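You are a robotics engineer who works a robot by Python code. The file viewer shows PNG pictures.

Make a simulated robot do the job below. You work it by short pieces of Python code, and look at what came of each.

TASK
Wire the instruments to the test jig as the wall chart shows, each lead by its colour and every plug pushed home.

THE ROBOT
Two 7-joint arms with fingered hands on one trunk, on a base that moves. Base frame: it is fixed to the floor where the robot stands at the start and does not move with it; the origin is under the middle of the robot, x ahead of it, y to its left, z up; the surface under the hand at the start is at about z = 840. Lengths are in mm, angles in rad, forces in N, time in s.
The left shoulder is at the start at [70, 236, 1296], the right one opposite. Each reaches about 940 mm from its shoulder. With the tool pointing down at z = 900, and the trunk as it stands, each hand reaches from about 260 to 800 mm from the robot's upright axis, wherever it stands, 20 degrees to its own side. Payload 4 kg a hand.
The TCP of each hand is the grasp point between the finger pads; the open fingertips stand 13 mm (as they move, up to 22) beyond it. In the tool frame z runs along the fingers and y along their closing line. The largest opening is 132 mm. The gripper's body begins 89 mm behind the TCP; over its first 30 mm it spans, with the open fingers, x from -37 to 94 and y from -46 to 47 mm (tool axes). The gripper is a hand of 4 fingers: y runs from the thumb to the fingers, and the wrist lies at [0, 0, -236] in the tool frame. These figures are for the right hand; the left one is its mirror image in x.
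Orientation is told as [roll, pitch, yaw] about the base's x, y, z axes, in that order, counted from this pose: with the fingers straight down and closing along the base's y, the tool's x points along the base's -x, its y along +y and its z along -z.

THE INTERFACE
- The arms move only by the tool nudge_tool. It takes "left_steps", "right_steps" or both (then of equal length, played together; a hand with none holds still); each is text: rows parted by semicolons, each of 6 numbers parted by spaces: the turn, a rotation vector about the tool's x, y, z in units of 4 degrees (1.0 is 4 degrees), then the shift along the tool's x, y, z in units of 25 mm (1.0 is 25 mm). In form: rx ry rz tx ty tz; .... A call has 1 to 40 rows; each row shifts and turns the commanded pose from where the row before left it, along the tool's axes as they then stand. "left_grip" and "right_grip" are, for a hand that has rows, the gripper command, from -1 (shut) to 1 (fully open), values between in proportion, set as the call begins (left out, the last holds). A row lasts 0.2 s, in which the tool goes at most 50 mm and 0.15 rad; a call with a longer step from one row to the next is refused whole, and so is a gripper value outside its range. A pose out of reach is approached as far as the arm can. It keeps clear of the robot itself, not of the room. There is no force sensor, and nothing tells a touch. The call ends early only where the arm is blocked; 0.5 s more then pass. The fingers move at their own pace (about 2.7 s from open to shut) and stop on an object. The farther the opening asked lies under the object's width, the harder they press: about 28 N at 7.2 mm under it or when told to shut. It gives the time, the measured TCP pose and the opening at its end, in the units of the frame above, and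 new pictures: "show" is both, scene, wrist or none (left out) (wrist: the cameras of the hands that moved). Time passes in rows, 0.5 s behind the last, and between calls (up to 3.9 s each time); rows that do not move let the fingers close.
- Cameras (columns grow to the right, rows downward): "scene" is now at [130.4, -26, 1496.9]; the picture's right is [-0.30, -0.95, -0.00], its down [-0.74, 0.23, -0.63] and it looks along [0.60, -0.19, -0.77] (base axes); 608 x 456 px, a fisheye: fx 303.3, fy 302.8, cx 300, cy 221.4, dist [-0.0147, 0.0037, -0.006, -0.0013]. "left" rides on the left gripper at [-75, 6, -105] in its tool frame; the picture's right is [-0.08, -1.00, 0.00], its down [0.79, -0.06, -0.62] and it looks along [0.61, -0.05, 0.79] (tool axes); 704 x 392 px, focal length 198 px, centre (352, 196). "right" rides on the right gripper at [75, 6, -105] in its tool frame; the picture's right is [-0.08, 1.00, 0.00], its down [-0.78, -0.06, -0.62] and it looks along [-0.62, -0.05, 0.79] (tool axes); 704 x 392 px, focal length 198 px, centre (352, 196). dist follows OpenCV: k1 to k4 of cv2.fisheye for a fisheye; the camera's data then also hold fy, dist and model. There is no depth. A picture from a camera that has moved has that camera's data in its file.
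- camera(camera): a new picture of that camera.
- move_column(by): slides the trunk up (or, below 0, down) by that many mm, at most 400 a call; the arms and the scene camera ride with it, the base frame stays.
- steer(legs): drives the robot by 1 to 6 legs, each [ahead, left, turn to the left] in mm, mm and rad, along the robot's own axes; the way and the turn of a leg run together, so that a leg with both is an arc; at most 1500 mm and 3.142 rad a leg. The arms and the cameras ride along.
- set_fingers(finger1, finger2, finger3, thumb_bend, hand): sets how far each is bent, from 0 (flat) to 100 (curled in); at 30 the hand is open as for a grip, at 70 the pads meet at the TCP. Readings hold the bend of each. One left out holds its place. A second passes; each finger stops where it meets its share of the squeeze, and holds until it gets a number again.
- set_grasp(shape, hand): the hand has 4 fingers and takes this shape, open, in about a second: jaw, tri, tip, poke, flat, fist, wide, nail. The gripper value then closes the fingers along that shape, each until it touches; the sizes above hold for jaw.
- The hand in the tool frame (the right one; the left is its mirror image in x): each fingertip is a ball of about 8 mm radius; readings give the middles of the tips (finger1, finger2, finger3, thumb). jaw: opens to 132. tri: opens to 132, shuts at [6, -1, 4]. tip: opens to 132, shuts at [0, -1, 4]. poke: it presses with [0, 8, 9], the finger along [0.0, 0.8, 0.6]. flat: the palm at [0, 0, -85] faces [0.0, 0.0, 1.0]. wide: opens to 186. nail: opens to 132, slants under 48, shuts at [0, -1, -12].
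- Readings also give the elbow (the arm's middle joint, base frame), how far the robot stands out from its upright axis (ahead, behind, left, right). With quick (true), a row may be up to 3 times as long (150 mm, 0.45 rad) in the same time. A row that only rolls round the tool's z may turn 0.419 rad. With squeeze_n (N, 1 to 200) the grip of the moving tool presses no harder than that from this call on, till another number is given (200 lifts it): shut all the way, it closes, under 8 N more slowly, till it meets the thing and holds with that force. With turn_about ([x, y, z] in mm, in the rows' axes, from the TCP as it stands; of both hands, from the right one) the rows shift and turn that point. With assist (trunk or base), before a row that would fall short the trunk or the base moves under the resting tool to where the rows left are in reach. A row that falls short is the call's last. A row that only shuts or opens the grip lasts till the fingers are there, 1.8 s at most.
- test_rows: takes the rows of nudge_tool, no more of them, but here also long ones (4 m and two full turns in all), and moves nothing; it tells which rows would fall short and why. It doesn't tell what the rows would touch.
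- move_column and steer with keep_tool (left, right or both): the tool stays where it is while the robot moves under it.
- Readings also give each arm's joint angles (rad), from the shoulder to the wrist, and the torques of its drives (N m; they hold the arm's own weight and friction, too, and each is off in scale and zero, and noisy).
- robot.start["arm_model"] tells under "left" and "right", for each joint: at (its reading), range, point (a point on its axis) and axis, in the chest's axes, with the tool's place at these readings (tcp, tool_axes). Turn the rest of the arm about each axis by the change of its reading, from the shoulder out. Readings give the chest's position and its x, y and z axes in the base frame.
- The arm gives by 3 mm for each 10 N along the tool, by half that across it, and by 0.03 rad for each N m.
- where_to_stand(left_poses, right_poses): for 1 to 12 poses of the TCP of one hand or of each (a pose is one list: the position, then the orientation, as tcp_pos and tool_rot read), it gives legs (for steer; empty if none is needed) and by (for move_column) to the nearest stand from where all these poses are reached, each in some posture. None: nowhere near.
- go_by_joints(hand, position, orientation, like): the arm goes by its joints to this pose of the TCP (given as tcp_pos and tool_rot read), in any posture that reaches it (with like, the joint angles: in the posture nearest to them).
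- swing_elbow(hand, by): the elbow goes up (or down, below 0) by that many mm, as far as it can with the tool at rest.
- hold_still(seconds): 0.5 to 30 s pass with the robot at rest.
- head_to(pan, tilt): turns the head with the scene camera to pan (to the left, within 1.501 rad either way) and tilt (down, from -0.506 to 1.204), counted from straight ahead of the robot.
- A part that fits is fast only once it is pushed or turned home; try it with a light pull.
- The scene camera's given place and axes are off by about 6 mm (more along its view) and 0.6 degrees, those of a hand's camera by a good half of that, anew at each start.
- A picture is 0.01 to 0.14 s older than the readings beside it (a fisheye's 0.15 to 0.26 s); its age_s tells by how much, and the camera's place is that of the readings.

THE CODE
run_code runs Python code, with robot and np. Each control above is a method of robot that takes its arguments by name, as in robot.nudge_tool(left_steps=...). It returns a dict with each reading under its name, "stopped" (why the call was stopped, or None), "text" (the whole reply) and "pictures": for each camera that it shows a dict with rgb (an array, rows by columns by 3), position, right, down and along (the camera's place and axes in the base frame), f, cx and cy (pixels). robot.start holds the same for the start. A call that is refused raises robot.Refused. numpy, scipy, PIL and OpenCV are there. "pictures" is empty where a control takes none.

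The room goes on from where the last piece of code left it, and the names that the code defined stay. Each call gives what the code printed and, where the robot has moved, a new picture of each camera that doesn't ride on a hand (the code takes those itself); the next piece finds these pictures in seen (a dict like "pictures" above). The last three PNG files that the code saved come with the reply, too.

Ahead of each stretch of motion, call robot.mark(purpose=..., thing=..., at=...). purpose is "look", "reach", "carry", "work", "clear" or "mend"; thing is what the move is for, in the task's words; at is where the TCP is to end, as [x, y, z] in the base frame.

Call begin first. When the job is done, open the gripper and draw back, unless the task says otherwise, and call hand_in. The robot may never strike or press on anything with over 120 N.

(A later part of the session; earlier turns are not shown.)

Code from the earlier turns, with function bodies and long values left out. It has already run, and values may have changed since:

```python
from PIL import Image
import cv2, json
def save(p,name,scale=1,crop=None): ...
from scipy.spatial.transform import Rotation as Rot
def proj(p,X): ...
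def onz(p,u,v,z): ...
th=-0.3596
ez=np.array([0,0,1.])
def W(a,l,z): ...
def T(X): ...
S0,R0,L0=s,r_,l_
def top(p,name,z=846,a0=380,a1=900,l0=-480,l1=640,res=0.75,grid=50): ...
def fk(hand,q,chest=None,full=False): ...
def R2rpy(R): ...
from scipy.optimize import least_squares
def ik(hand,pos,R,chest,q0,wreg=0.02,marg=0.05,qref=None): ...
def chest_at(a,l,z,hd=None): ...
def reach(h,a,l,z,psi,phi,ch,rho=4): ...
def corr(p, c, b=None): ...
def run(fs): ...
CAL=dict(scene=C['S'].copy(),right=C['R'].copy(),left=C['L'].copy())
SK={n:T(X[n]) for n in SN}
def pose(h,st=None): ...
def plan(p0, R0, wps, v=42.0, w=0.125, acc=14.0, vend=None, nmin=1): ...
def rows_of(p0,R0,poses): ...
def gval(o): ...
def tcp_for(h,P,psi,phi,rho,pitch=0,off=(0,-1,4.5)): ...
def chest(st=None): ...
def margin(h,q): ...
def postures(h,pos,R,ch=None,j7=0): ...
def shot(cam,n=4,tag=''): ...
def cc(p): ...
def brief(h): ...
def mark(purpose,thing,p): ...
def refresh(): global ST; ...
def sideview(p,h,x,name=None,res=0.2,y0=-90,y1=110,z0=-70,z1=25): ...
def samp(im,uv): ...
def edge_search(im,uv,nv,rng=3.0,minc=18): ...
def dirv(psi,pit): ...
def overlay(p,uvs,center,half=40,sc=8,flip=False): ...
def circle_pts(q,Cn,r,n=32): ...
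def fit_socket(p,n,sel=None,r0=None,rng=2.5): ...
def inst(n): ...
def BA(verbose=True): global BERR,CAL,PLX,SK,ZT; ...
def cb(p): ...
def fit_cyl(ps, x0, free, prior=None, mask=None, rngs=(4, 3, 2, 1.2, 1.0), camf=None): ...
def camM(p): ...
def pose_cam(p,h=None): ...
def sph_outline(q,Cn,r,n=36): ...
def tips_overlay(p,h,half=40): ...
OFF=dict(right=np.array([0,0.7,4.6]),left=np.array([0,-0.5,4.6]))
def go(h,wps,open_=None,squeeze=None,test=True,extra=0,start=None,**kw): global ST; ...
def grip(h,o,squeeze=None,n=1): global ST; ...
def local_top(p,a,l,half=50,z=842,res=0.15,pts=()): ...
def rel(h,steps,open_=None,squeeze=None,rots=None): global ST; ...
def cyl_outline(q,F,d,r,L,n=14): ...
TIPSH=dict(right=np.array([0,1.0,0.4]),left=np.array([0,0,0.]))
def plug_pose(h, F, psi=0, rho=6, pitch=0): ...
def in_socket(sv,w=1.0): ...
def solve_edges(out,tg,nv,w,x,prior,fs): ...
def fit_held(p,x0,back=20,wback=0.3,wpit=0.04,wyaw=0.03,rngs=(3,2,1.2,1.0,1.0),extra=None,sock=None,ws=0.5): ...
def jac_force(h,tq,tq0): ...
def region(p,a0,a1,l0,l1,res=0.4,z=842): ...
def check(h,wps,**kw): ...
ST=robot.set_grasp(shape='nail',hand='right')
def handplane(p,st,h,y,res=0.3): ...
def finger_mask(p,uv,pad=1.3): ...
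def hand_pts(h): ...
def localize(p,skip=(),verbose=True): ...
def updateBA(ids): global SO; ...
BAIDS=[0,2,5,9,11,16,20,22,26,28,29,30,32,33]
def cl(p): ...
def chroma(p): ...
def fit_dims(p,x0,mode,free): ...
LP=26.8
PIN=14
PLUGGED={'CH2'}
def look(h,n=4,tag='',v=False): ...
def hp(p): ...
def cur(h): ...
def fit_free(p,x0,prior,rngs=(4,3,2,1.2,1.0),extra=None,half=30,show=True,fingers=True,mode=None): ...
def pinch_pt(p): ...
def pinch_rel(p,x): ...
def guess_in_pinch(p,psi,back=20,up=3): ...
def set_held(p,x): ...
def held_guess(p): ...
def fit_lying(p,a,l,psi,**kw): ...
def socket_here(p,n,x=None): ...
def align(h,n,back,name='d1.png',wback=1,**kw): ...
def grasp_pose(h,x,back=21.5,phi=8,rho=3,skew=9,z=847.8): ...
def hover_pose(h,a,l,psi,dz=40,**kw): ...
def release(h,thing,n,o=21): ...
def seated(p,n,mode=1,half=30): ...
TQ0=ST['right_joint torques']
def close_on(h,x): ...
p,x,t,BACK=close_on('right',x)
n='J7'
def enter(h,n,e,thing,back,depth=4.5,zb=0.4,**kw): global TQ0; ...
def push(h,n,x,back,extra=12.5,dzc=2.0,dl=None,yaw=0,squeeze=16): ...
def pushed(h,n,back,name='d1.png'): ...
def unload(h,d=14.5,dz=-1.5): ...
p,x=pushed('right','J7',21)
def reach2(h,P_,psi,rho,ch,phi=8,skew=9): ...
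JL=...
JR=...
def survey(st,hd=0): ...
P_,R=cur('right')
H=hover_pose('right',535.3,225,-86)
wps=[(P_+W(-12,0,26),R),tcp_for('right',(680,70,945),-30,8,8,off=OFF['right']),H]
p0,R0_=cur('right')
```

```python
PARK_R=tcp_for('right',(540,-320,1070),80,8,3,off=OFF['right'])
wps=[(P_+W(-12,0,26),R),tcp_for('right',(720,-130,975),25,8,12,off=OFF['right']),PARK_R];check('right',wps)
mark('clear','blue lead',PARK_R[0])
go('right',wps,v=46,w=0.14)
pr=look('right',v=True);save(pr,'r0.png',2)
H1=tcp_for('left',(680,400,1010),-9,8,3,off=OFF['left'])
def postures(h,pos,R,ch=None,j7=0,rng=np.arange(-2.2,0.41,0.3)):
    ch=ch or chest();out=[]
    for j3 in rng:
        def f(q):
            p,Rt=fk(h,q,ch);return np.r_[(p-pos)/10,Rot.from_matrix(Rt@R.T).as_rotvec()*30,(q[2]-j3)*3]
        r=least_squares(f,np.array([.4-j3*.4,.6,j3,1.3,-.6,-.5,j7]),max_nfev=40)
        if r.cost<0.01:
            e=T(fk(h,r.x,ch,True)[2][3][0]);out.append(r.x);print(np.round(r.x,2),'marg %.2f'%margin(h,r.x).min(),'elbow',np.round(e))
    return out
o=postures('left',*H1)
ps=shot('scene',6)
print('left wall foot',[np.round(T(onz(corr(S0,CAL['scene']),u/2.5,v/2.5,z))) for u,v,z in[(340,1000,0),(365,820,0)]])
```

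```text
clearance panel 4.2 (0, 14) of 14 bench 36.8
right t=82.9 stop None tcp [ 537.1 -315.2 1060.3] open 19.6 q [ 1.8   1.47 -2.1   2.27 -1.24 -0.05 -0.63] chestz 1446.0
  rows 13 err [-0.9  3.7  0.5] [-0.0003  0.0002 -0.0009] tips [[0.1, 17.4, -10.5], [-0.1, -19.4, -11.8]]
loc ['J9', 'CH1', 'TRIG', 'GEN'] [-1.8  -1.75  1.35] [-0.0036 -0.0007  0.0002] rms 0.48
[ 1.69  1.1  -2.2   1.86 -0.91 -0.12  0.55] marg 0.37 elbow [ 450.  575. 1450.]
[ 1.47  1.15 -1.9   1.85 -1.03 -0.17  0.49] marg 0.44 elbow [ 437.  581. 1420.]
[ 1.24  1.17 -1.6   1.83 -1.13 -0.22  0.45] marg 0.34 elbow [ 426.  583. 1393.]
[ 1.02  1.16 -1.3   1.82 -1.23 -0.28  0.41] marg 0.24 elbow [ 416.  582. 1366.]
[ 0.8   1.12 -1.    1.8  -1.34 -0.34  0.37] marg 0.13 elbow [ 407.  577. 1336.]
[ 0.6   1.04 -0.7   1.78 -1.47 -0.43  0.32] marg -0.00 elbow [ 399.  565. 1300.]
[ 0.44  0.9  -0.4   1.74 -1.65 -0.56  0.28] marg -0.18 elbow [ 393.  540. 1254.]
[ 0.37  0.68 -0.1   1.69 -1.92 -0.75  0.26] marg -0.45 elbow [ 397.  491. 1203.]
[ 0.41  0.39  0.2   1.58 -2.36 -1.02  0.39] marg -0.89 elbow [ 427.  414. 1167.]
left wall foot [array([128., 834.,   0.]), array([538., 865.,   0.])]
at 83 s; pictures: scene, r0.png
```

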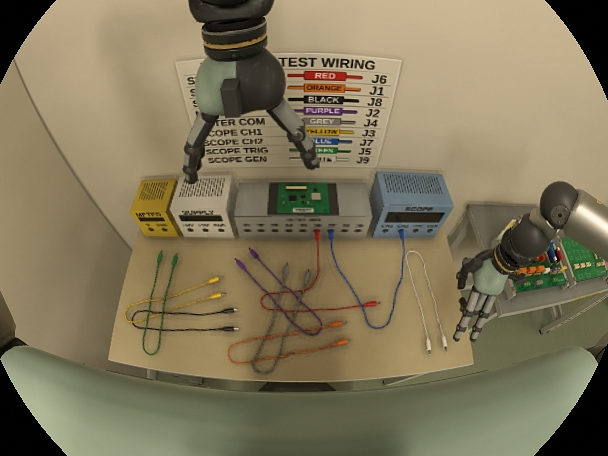

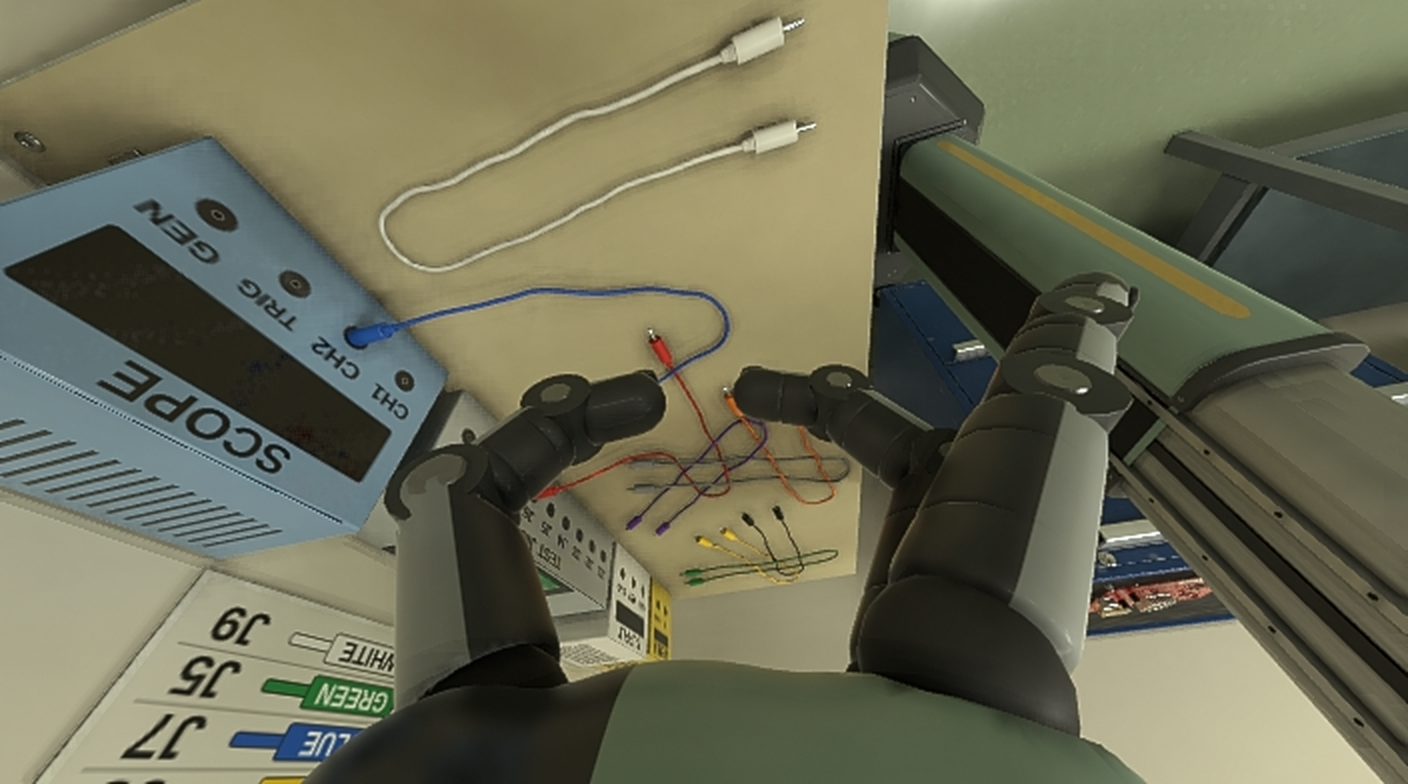

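```python
H=hover_pose('left',743.1,472.6,-1)
H1=tcp_for('left',(700,440,1020),-10,8,3,off=OFF['left'])
mark('reach','green lead, plug for J5',H[0])
ST=robot.set_grasp(shape='nail',hand='left')
ST=robot.go_by_joints(hand='left',position=list(H1[0]),orientation=list(R2rpy(H1[1])),like=[1.3,1.15,-1.7,1.75,-1.1,-0.2,0.45]);brief('left')
pl0=shot('left');save(pl0,'l0.png',2)
go('left',[H],open_=22,v=14,acc=6,extra=2)
p=look('left',v=True);save(p,'l1.png',2);print(ST['left_fingertips'])
```

```text
left t=87.5 stop None tcp [ 701.1  439.3 1009.5] open 131.8 q [ 1.31  1.2  -1.63  1.74 -1.14 -0.14  0.33] chestz 1443.6
left t=90.7 stop None tcp [736.4 473.8 874.9] open 21.6 q [ 1.1   0.98 -1.69  1.27 -0.86 -0.06  0.09] chestz 1443.6
  rows 14 err [-0.4  0.4 -3. ] [ 0.0041  0.0007 -0.0024] tips [[0.0, 19.6, -10.5], [0.1, -21.1, -11.5]]
loc ['V', 'COM', 'J1', 'J2', 'J3'] [-0.96  2.24  1.8 ] [-0.003  -0.0013  0.0002] rms 0.66
[[-23.1, 103.0, -13.1], [0.0, 19.6, -10.5], [22.4, 102.7, -12.8], [0.1, -21.1, -11.5]]
at 91 s; pictures: scene, l0.png, l1.png
```

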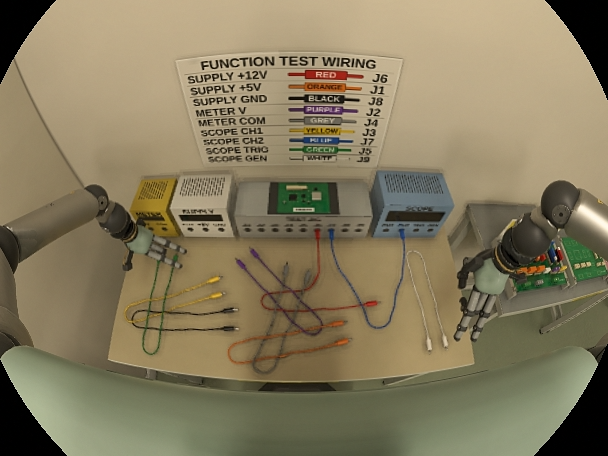

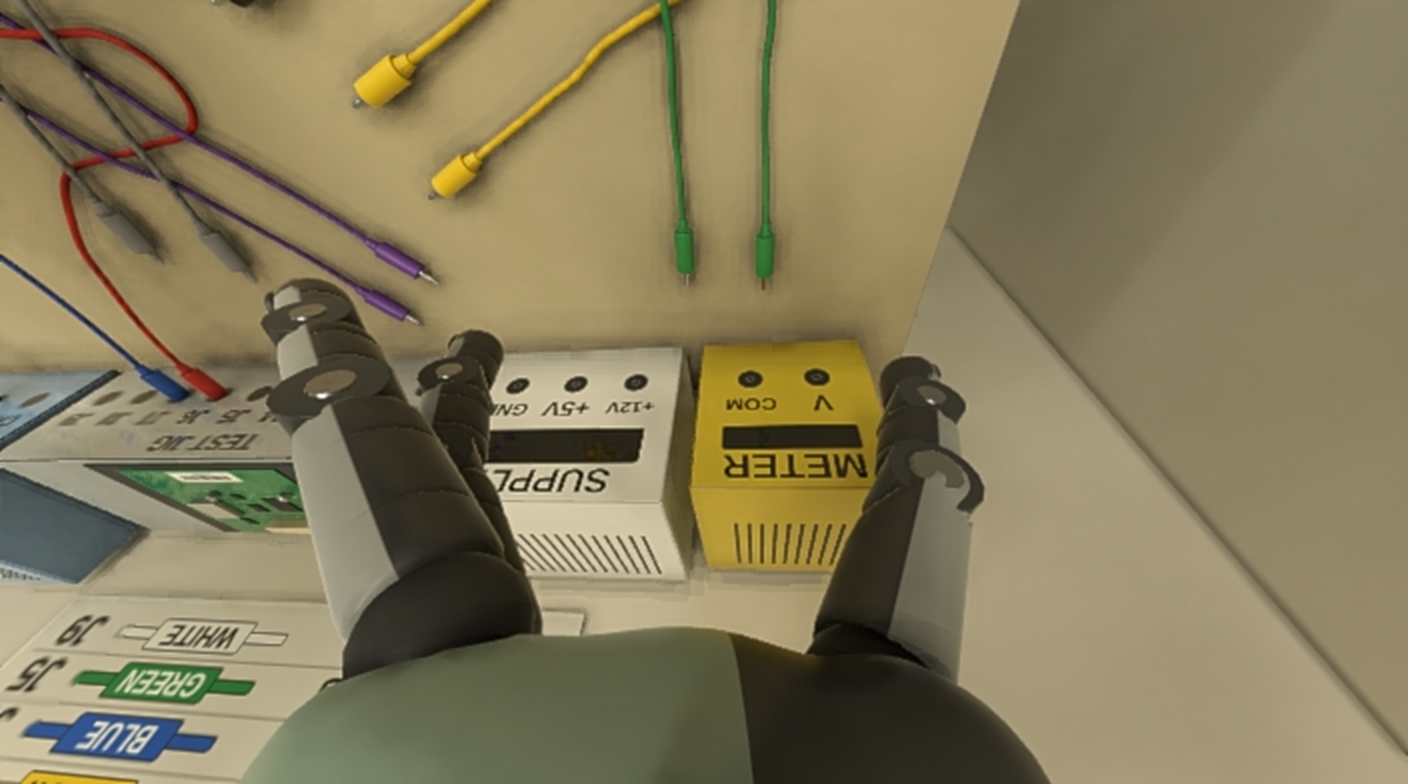

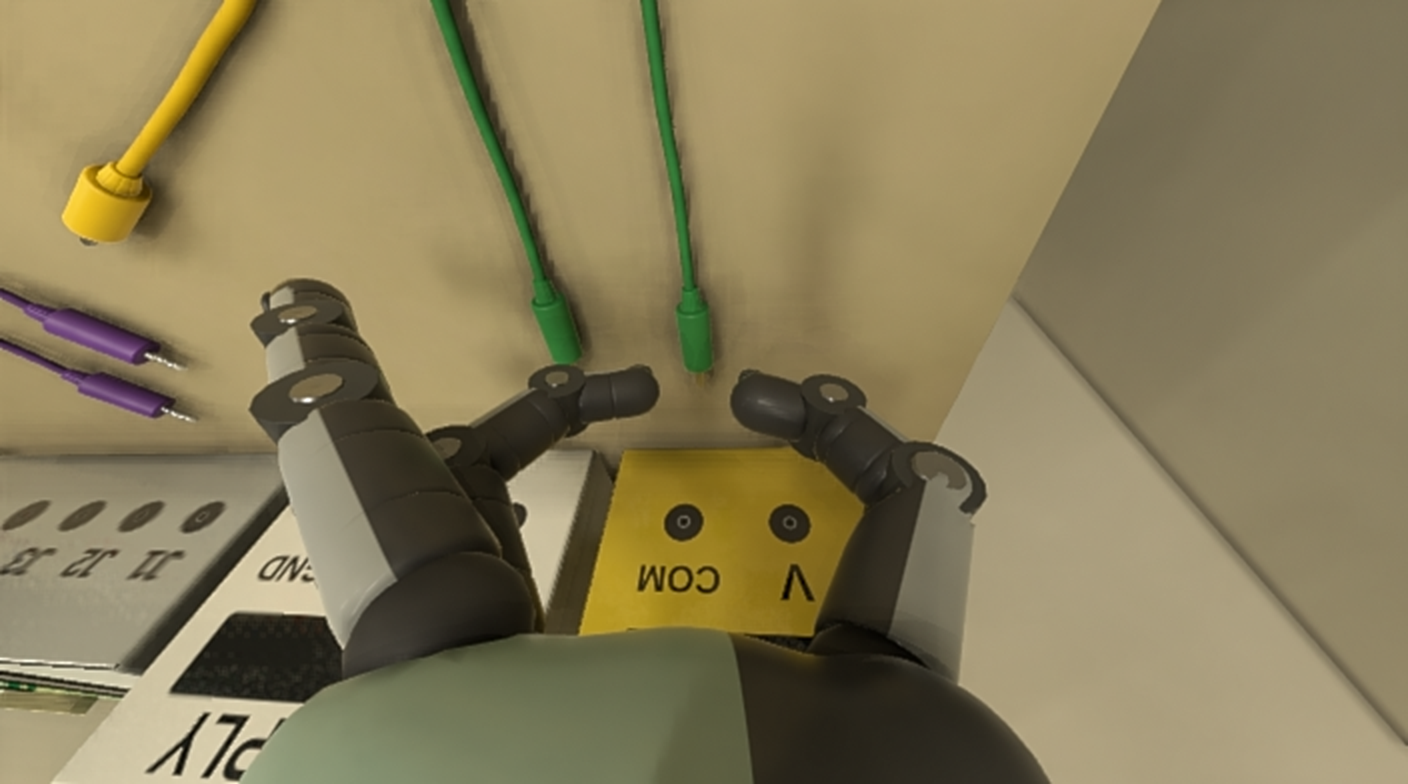

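```python
pl0['b']=localize(pl0,skip=PLUGGED)
BAIDS+=[pl0['id'],p['id'],pr['id']]
updateBA(BAIDS)
pl0['b']=localize(pl0,skip=PLUGGED);p['b']=localize(p,skip=PLUGGED)
XL,t=fit_lying(p,743,473,-1);x_,t_=fit_lying(pl0,743,473,-1)
print(T(pose_cam(p)[0]),T(pose('left')[0]),T(pose_cam(pl0)[0]),T(pose('left',pl0['st'])[0]))
Image.fromarray(np.hstack([cv2.resize(t,(960,960)),tips_overlay(p,'left')])).save('d1.png')
```

```text
loc ['V', 'COM', 'P12', 'P5', 'GND', 'J5', 'J8', 'J9', 'CH1'] [-0.74  3.41  0.32] [-0.0025 -0.0005 -0.0018] rms 1.73
cost 346.7 zt zs a0 slope pj pi [845.909 884.037 824.904  -0.     41.194  50.291] [-0.1  -0.22 -0.08 -0.09]
scene [-0.0061  0.0127 -0.0015] [-0.62  7.56 11.68]
right [ 0.0013 -0.0025 -0.0059] [ 0.94 -0.27  0.67]
left [-0.0003  0.0036  0.0016] [ 2.27  0.47 -3.73]
0 right [0.27 0.06 0.16] [-0.0001 -0.0007 -0.0002] 11
2 right [ 0.6  -0.38 -0.08] [-0.0003  0.0001 -0.003 ] 4
5 right [ 0.68 -0.26 -0.23] [ 0.0004  0.0007 -0.0017] 5
9 right [-0.29 -0.6  -0.24] [-0.0003  0.0006 -0.0013] 5
11 right [-0.15 -0.64  0.27] [-0.0007 -0.0005 -0.0012] 1
16 right [ 0.33 -0.24 -0.15] [-0.0006  0.0002 -0.0007] 4
20 right [ 0.49 -1.06 -0.3 ] [-0.0012  0.0005 -0.0012] 4
22 right [ 0.1  -0.03  0.24] [-0.0033 -0.0019  0.0001] 1
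26 right [ 0.27 -0.1  -0.11] [-0.0004  0.0002 -0.0004] 6
28 right [0.87 0.33 0.1 ] [ 0.0002 -0.0011 -0.0004] 6
29 right [1.   0.29 0.23] [ 0.0002 -0.0012 -0.0001] 3
30 right [ 0.25  0.05 -0.07] [ 0.0002  0.0003 -0.0003] 4
32 right [ 0.3   0.18 -0.03] [ 0.0007 -0.     -0.0012] 6
33 right [1.01 0.51 0.55] [ 0.0006 -0.0028  0.0004] 4
49 left [-0.24  0.69  0.05] [-0.     -0.     -0.0001] 7
50 left [-0.04  0.52  1.27] [-0.0023 -0.0012  0.0001] 4
47 right [-0.09 -0.97 -0.01] [-0.0027 -0.0005 -0.0022] 3
{'V': [824.7, 508.2, 884.0], 'P12': [824.6, 368.9, 884.0], 'J1': [824.8, 188.1, 884.0], 'CH1': [824.8, -227.3, 884.0]}
loc ['V', 'COM', 'P12', 'P5', 'GND', 'J5', 'J8', 'J9', 'CH1'] [ 0.11  2.11 -0.33] [-0.0026 -0.0001 -0.0021] rms 1.91
loc ['V', 'COM', 'J1', 'J2', 'J3'] [0.05 0.83 1.18] [-0.0032 -0.0014 -0.0005] rms 1.47
plug [756.76, 469.97, 846.2, -1.1, -0.0] tip [770.8 469.7 846.2] res 0.12 med 0.06 n 54
plug [756.99, 469.97, 846.2, -1.51, -0.0] tip [771.  469.6 846.2] res 0.19 med 0.19 n 54
[736.13777099 472.27502178 873.27464487] [736.357904   473.83161272 874.9       ] [ 701.5601136   437.62414118 1009.10579287] [ 701.05180878  439.29859026 1009.5       ]
at 91 s; pictures: d1.png
```

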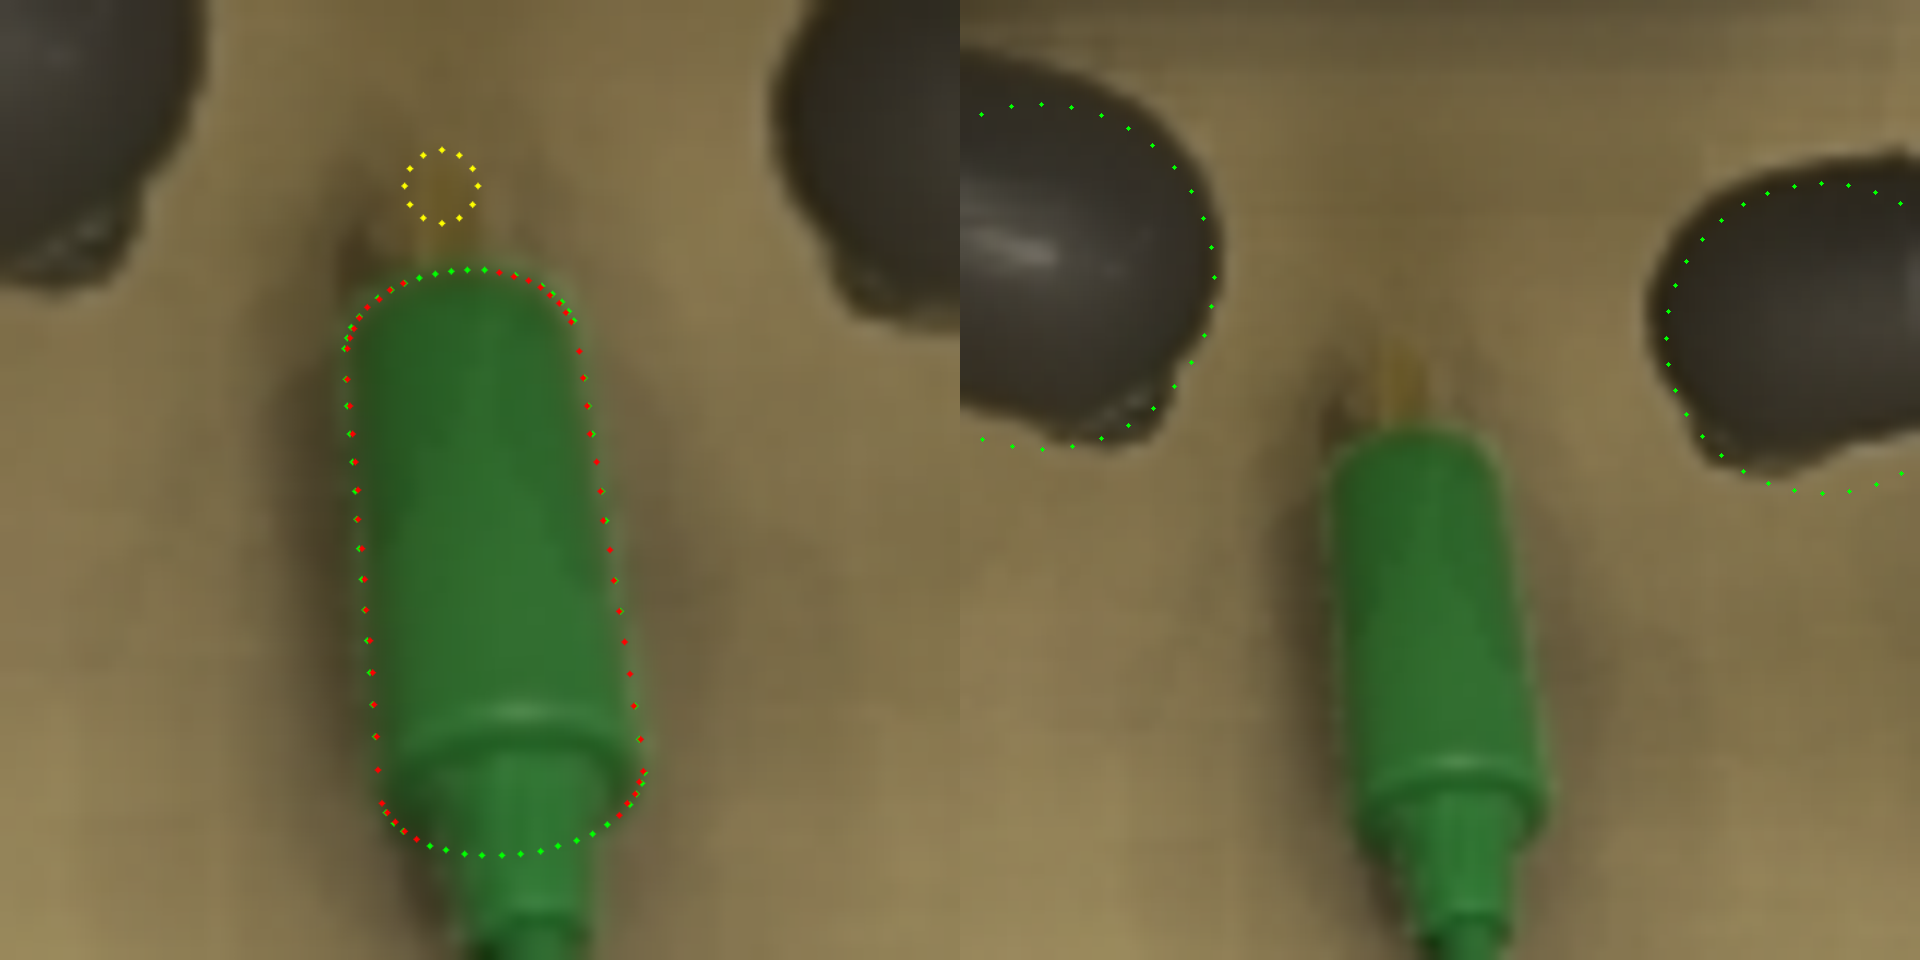

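```python
TIPSH['left']=np.array([1.2,-0.2,-0.7]);OFF['left']=np.array([1.2,-0.6,-12.2])
CMD={}
def descend(h,XL,wps=None,**kw):
    global TQ0
    G=grasp_pose(h,XL,**kw);w=(wps or [(G[0]+12*ez,G[1])])+[G];check(h,w)
    TQ0=ST[h+'_joint torques']
    go(h,w,v=16,acc=7);CMD[h]=G
    print('  force',jac_force(h,ST[h+'_joint torques'],TQ0)[0])
    p=look(h,v=True);x,t=fit_lying(p,*T(W(*XL[:3])-LP/2*dirv(XL[3],0))[:2],XL[3]);print('  pinch',np.round(pinch_rel(p,x),1))
    return p,x,t
p,x,t=descend('left',XL)
pr_=pinch_rel(p,x)
if abs(pr_[1])<2.5 and pr_[2]<3.6 and 18<pr_[0]<24:
    p,x,t2,BACK=close_on('left',x);t=np.hstack([t,t2])
Image.fromarray(t).save('d1.png')
```

```text
clearance panel 62.0 (0, 10) of 3 bench -3.3
left t=92.0 stop None tcp [737.1 468.  838.7] open 22.4 q [ 1.03  0.92 -1.7   1.16 -0.79 -0.04  0.06] chestz 1443.7
  rows 5 err [ 0.4 -1.4  2. ] [-0.0025  0.0008  0.0004] tips [[0.0, 19.6, -10.5], [0.1, -20.1, -13.2]]
  force [-1.3 -0.2 -3. ]
loc ['V', 'COM', 'GND', 'J1', 'J2'] [-0.33  0.97  0.25] [-0.0038 -0.0005  0.0012] rms 0.94
plug [756.39, 469.71, 846.2, -1.07, -0.0] tip [770.4 469.4 846.2] res 0.08 med 0.03 n 54
  pinch [21.1  1.2  4.2]
at 92 s; pictures: scene, d1.png
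```

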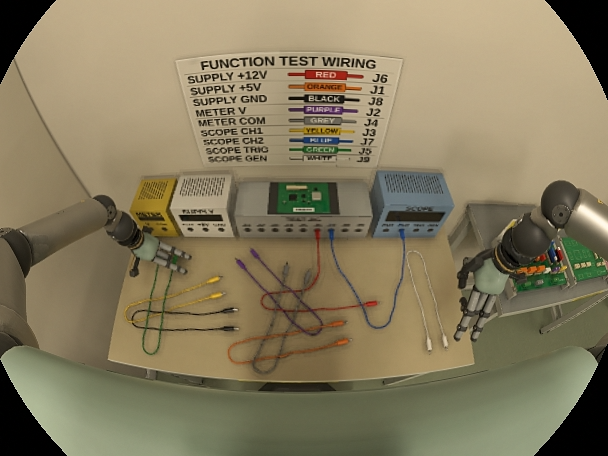

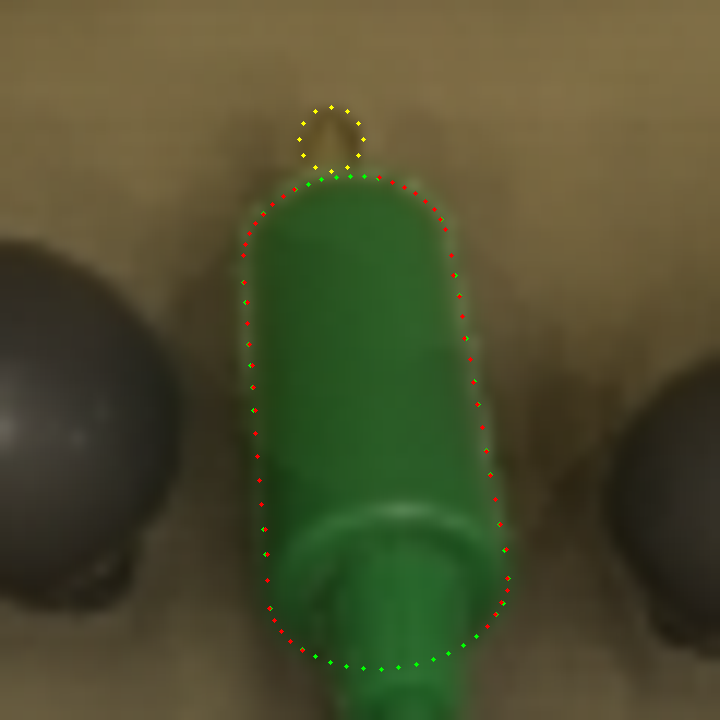

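```python
p,x,t2,BACK=close_on('left',x);Image.fromarray(t2).save('d2.png')
def lift_start(h):
    P_,R=cur(h);return (P_-1.8*ez,R)
n='J5';s=SK[n];P_,R=cur('left')
Gp=plug_pose('left',(s[0]-21,s[1]+0.5,s[2]),psi=-2,rho=20,pitch=-1.5)
wps=[(P_+W(-3,-3,30),R),plug_pose('left',(730,380,935),psi=-25,rho=6),plug_pose('left',(720,230,940),psi=-35,rho=10)]
check('left',wps)
mark('carry','green lead, plug for J5',Gp[0])
go('left',wps,v=32,w=0.13,acc=9,start=lift_start('left'))
p=look('left',v=True);x,t=fit_held(p,held_guess(p),back=BACK,wback=1);set_held(p,x);Image.fromarray(t).save('d1.png')
def overview(name='t1.png',**kw):
    ps=shot('scene',6);Image.fromarray(top(cc(ps),None,**kw)).save(name);return ps
ps=overview()
```

```text
left t=94.0 stop None tcp [736.  467.6 838.5] open 7.7 q [ 1.03  0.92 -1.69  1.16 -0.79 -0.02  0.05] chestz 1443.6
  asked [0. 0. 0.] moved [0. 0. 0.] turned [0. 0. 0.] tips [[-0.1, 10.7, -10.5], [-0.5, -16.6, -13.4]] tq [13.87, 6.43, 7.43, 0.0, 0.42, -0.28, -0.15]
plug [756.25, 469.39, 846.2, -3.17, 0.13] tip [770.2 468.6 846.2] res 0.08 med 0.04 n 38
  pinch [21.   0.2  4.1] [[-0.1, 10.7, -10.5], [-0.5, -16.6, -13.4]] [8.0, 74.0, 16.0, 55.0]
  clearance panel 55.0 (0, 17) of 10 bench 8.7
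left t=97.6 stop None tcp [702.5 240.2 931.4] open 7.5 q [ 1.2   0.78 -1.69  1.61 -1.04 -0.12  0.05] chestz 1443.6
  rows 12 err [ 0.9  1.5 -3.2] [ 0.0117 -0.0041  0.0062] tips [[-0.1, 10.7, -10.5], [-0.5, -16.6, -13.4]]
loc ['P12', 'P5', 'J1', 'J2', 'J3', 'J4'] [0.55 0.62 1.37] [-0.0015 -0.0017  0.0032] rms 0.87
plug [721.67, 232.0, 938.37, -35.4, -1.15] tip [733.1 223.9 938.1] res 0.15 med 0.08 n 39
  pinch back, side, up [21.   0.2  3.7]
at 98 s; pictures: scene, d2.png, d1.png, t1.png
```

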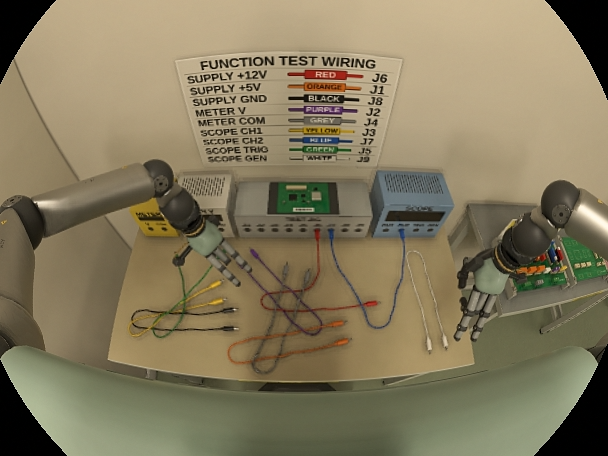

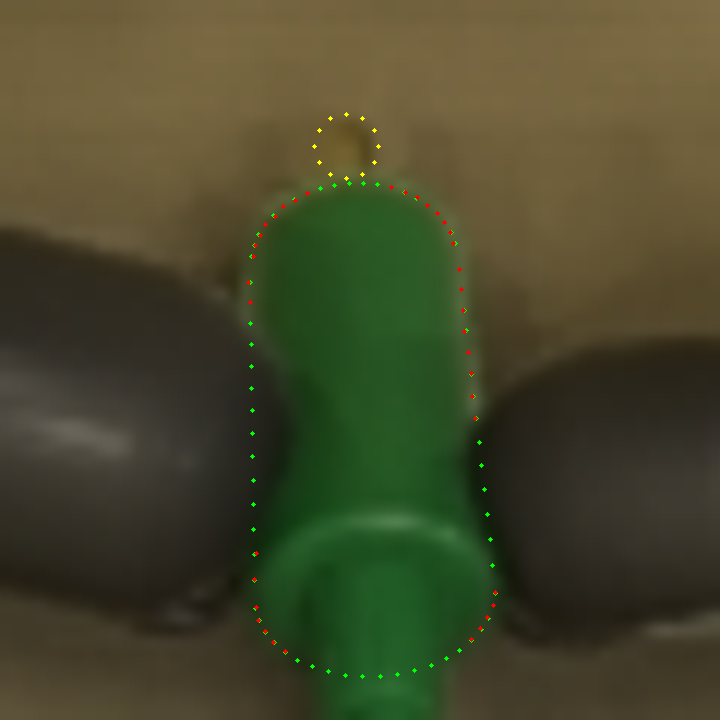

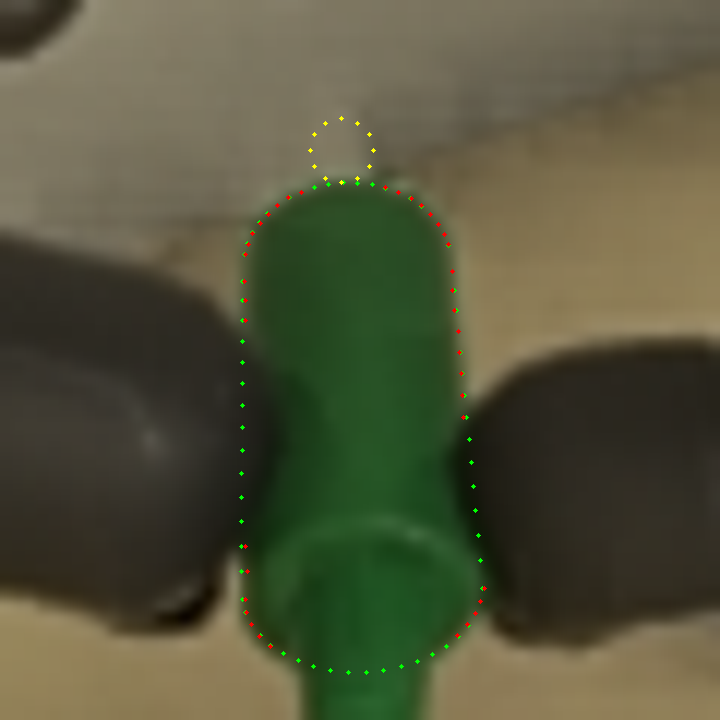

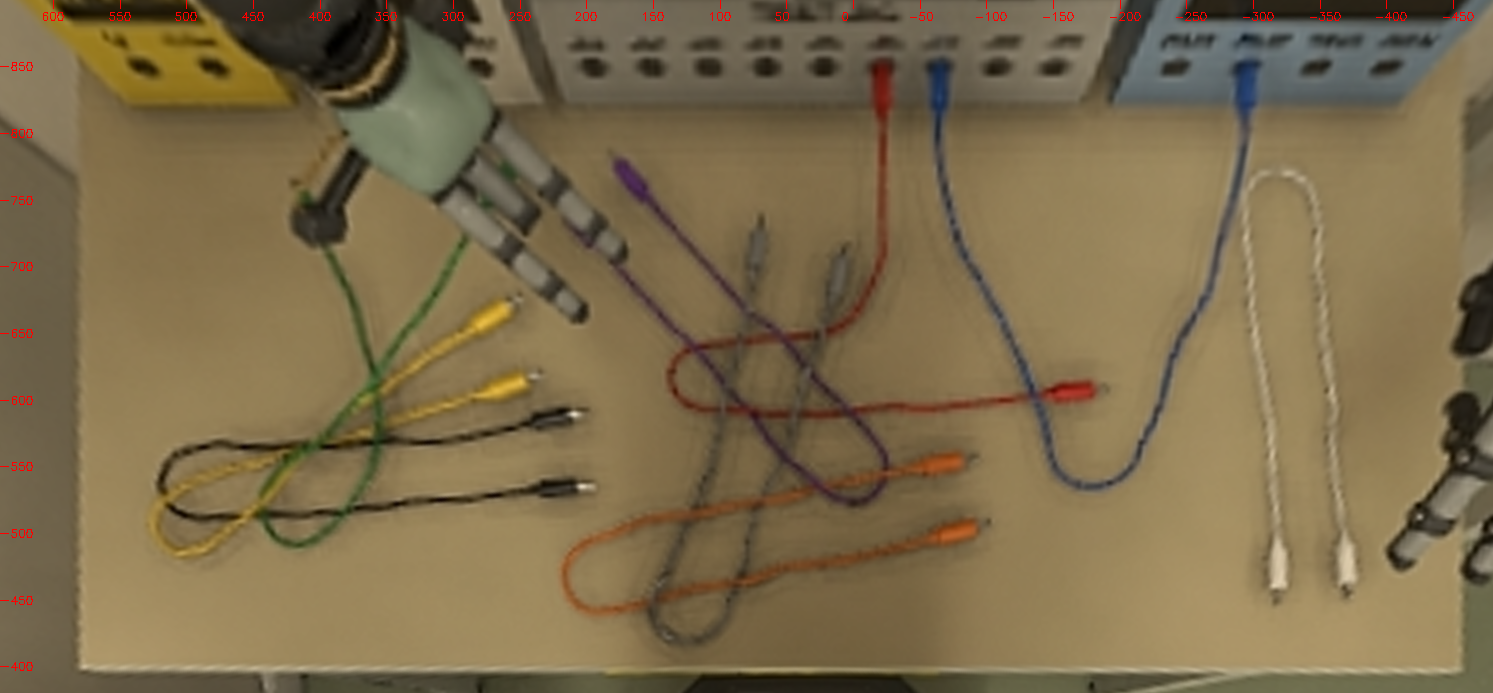

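```python
Gp=plug_pose('left',(s[0]-21,s[1]+0.5,s[2]),psi=-2,rho=20,pitch=-1)
wps=[plug_pose('left',(738,90,918),psi=-22,rho=16),plug_pose('left',(772,30,893),psi=-5,rho=20),Gp];check('left',wps)
go('left',wps,v=32,w=0.13,acc=9)
p,x,sv,e=align('left',n,BACK);save(p,'l0.png',2);ps=overview()
```

```text
clearance panel 6.5 (9, 17) of 10 bench 28.0
left t=100.5 stop None tcp [780.6  18.5 876.3] open 7.4 q [ 1.04  0.25 -1.57  1.1  -0.86 -0.19  0.55] chestz 1442.5
  rows 12 err [-3.2 -1.2 -0.6] [ 0.0001  0.0026 -0.006 ] tips [[-0.1, 10.7, -10.5], [-0.5, -16.6, -13.4]]
loc ['J1', 'J2', 'J4', 'J5', 'J8', 'CH1', 'TRIG', 'GEN'] [ 0.22  1.21 -0.06] [-0.0029 -0.0002 -0.002 ] rms 0.65
plug [799.91, 20.11, 881.62, -9.76, -2.79] tip [813.7  17.7 880.9] res 0.17 med 0.06 n 38
  pinch back, side, up [21.   0.1  5. ]
socket J5 offset from map [0.01 0.01] n 32
tip - socket [-11.13  -5.63  -3.11] [12.0, 74.0, 18.0, 56.0]
at 104 s; pictures: scene, d1.png, l0.png, t1.png
```

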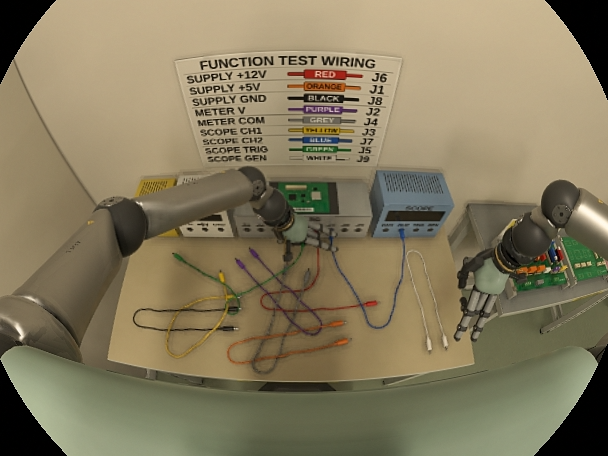

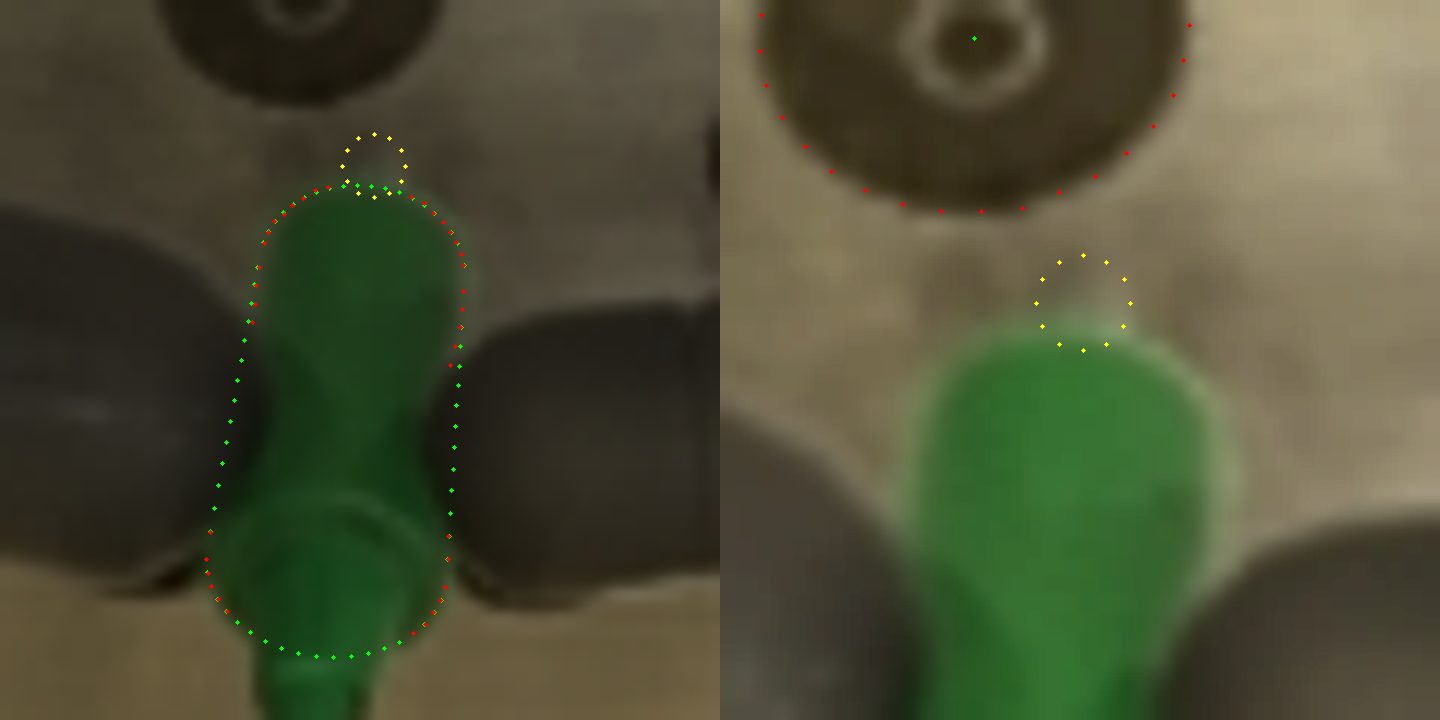

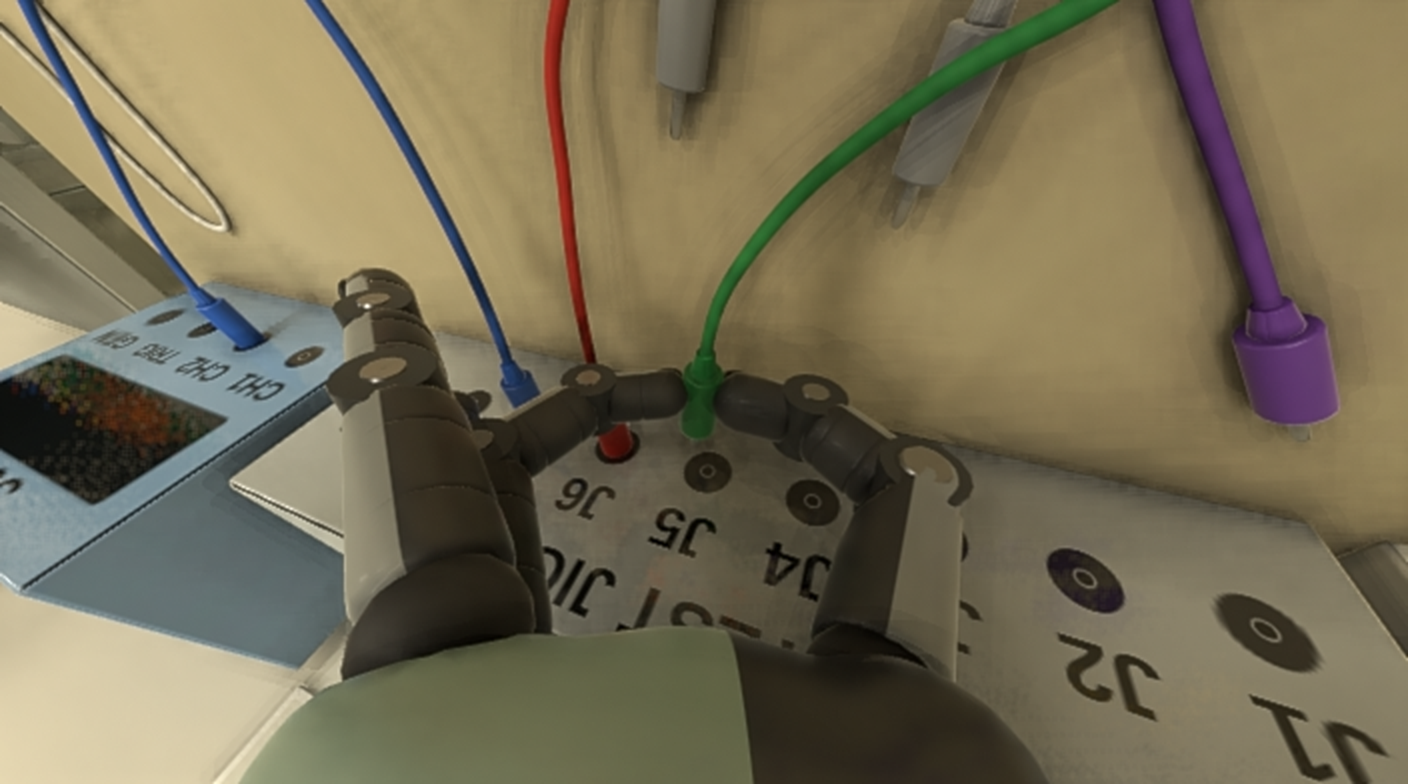

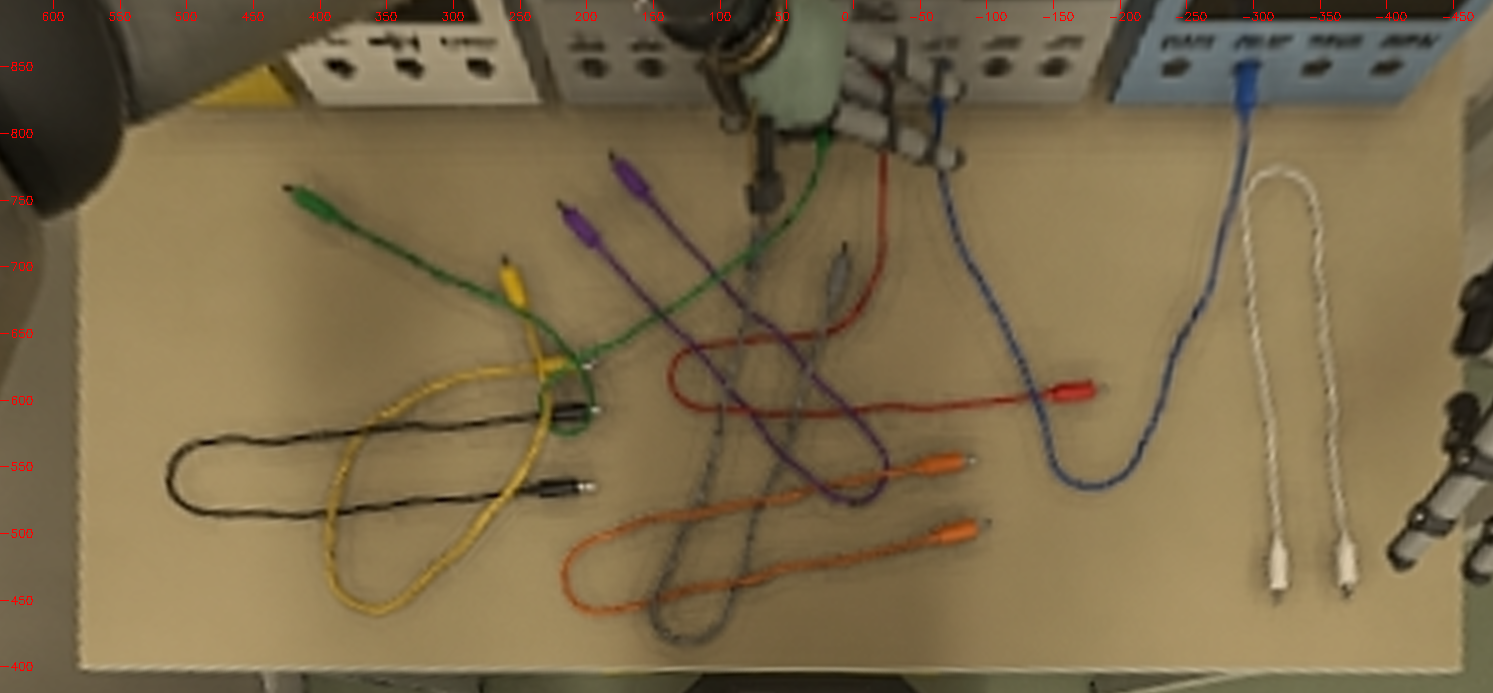

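```python
def tip_pose(h,tip,psi,pitch,rho):
    return plug_pose(h,T(W(*tip)-PIN*dirv(psi,pitch)),psi=psi,rho=rho,pitch=pitch)
Gp=tip_pose('left',(s[0]-3.5,s[1]+0.3,s[2]+0.4),-5.5,-2,20);check('left',[Gp])
go('left',[Gp],v=8,w=0.06,acc=6)
p,x,sv,e=align('left',n,BACK)
```

```text
clearance panel 3.0 (2, 17) of 3 bench 28.0
left t=105.1 stop None tcp [789.1  20.6 879.4] open 7.1 q [ 1.04  0.26 -1.55  1.12 -0.84 -0.24  0.61] chestz 1442.5
  rows 3 err [ 1.7  0.1 -0.2] [ 0.0054  0.0007 -0.002 ] tips [[-0.1, 10.7, -10.5], [0.0, -14.9, -13.4]]
loc ['J1', 'J2', 'J4', 'J5', 'J8', 'CH1'] [-1.42 -0.37  0.23] [-0.0028  0.0003 -0.0002] rms 0.56
plug [807.35, 23.16, 883.71, -7.58, -2.45] tip [821.2  21.3 883.1] res 0.07 med 0.02 n 33
  pinch back, side, up [21.   0.8  6.2]
socket J5 offset from map [ 0.   -0.06] n 25
tip - socket [-3.6  -2.06 -0.86] [12.0, 74.0, 18.0, 90.0]
at 105 s; pictures: scene, d1.png
```

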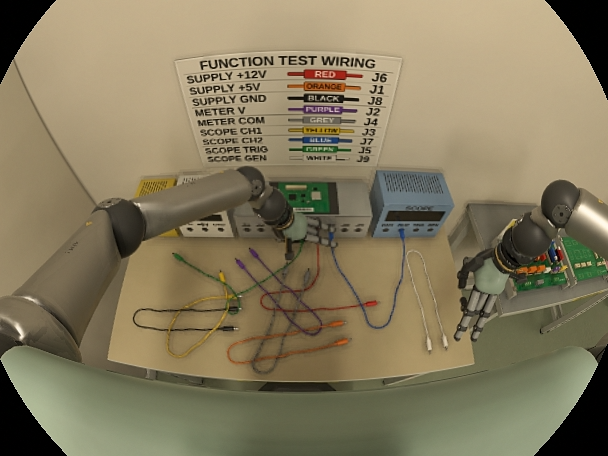

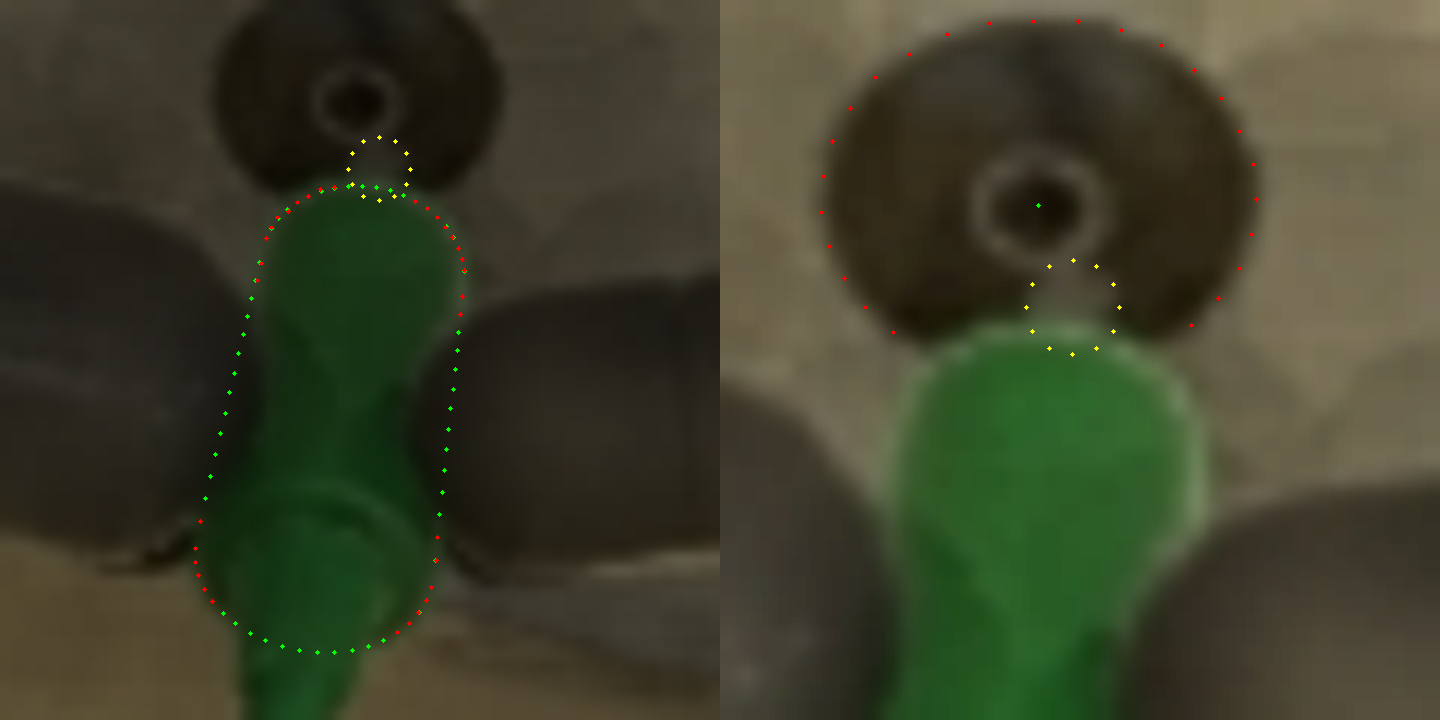

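```python
TQ0=ST['left_joint torques']
mark('work','green lead, plug into J5',cur('left')[0]+W(17,2,1))
rel('left',[(0.5,2.5,1.5),(3,0,0),(3,-0.4,0),(3,-0.5,0)])
print(jac_force('left',ST['left_joint torques'],TQ0)[0])
p,x,sv,e=align('left',n,BACK)
```

```text
left t=106.5 stop None tcp [796.1  23.2 880.3] open 7.1 q [ 1.04  0.24 -1.55  1.07 -0.85 -0.22  0.59] chestz 1442.5
  asked [9.5 1.6 1.5] moved [ 8.7  0.7 -0.1] turned [ 0.31 -0.02  0.04] tips [[-0.1, 10.7, -10.5], [0.0, -14.9, -13.4]] tq [21.06, -0.27, 9.62, 3.31, 1.62, -0.07, -0.12]
[1.2 1.3 2.6]
loc ['J1', 'J2', 'J4', 'J5', 'J8', 'CH1', 'TRIG', 'GEN'] [-0.32  1.49  0.36] [-0.0059 -0.001  -0.0021] rms 0.87
plug [817.12, 24.14, 882.31, -3.77, 6.22] tip [831.   23.2 883.8] res 0.24 med 0.08 n 37
  pinch back, side, up [20.9  0.8 11.7]
socket J5 offset from map [ 0.07 -0.01] n 21
tip - socket [ 6.18 -0.22 -0.2 ] [12.0, 74.0, 18.0, 90.0]
at 107 s; pictures: scene, d1.png
```

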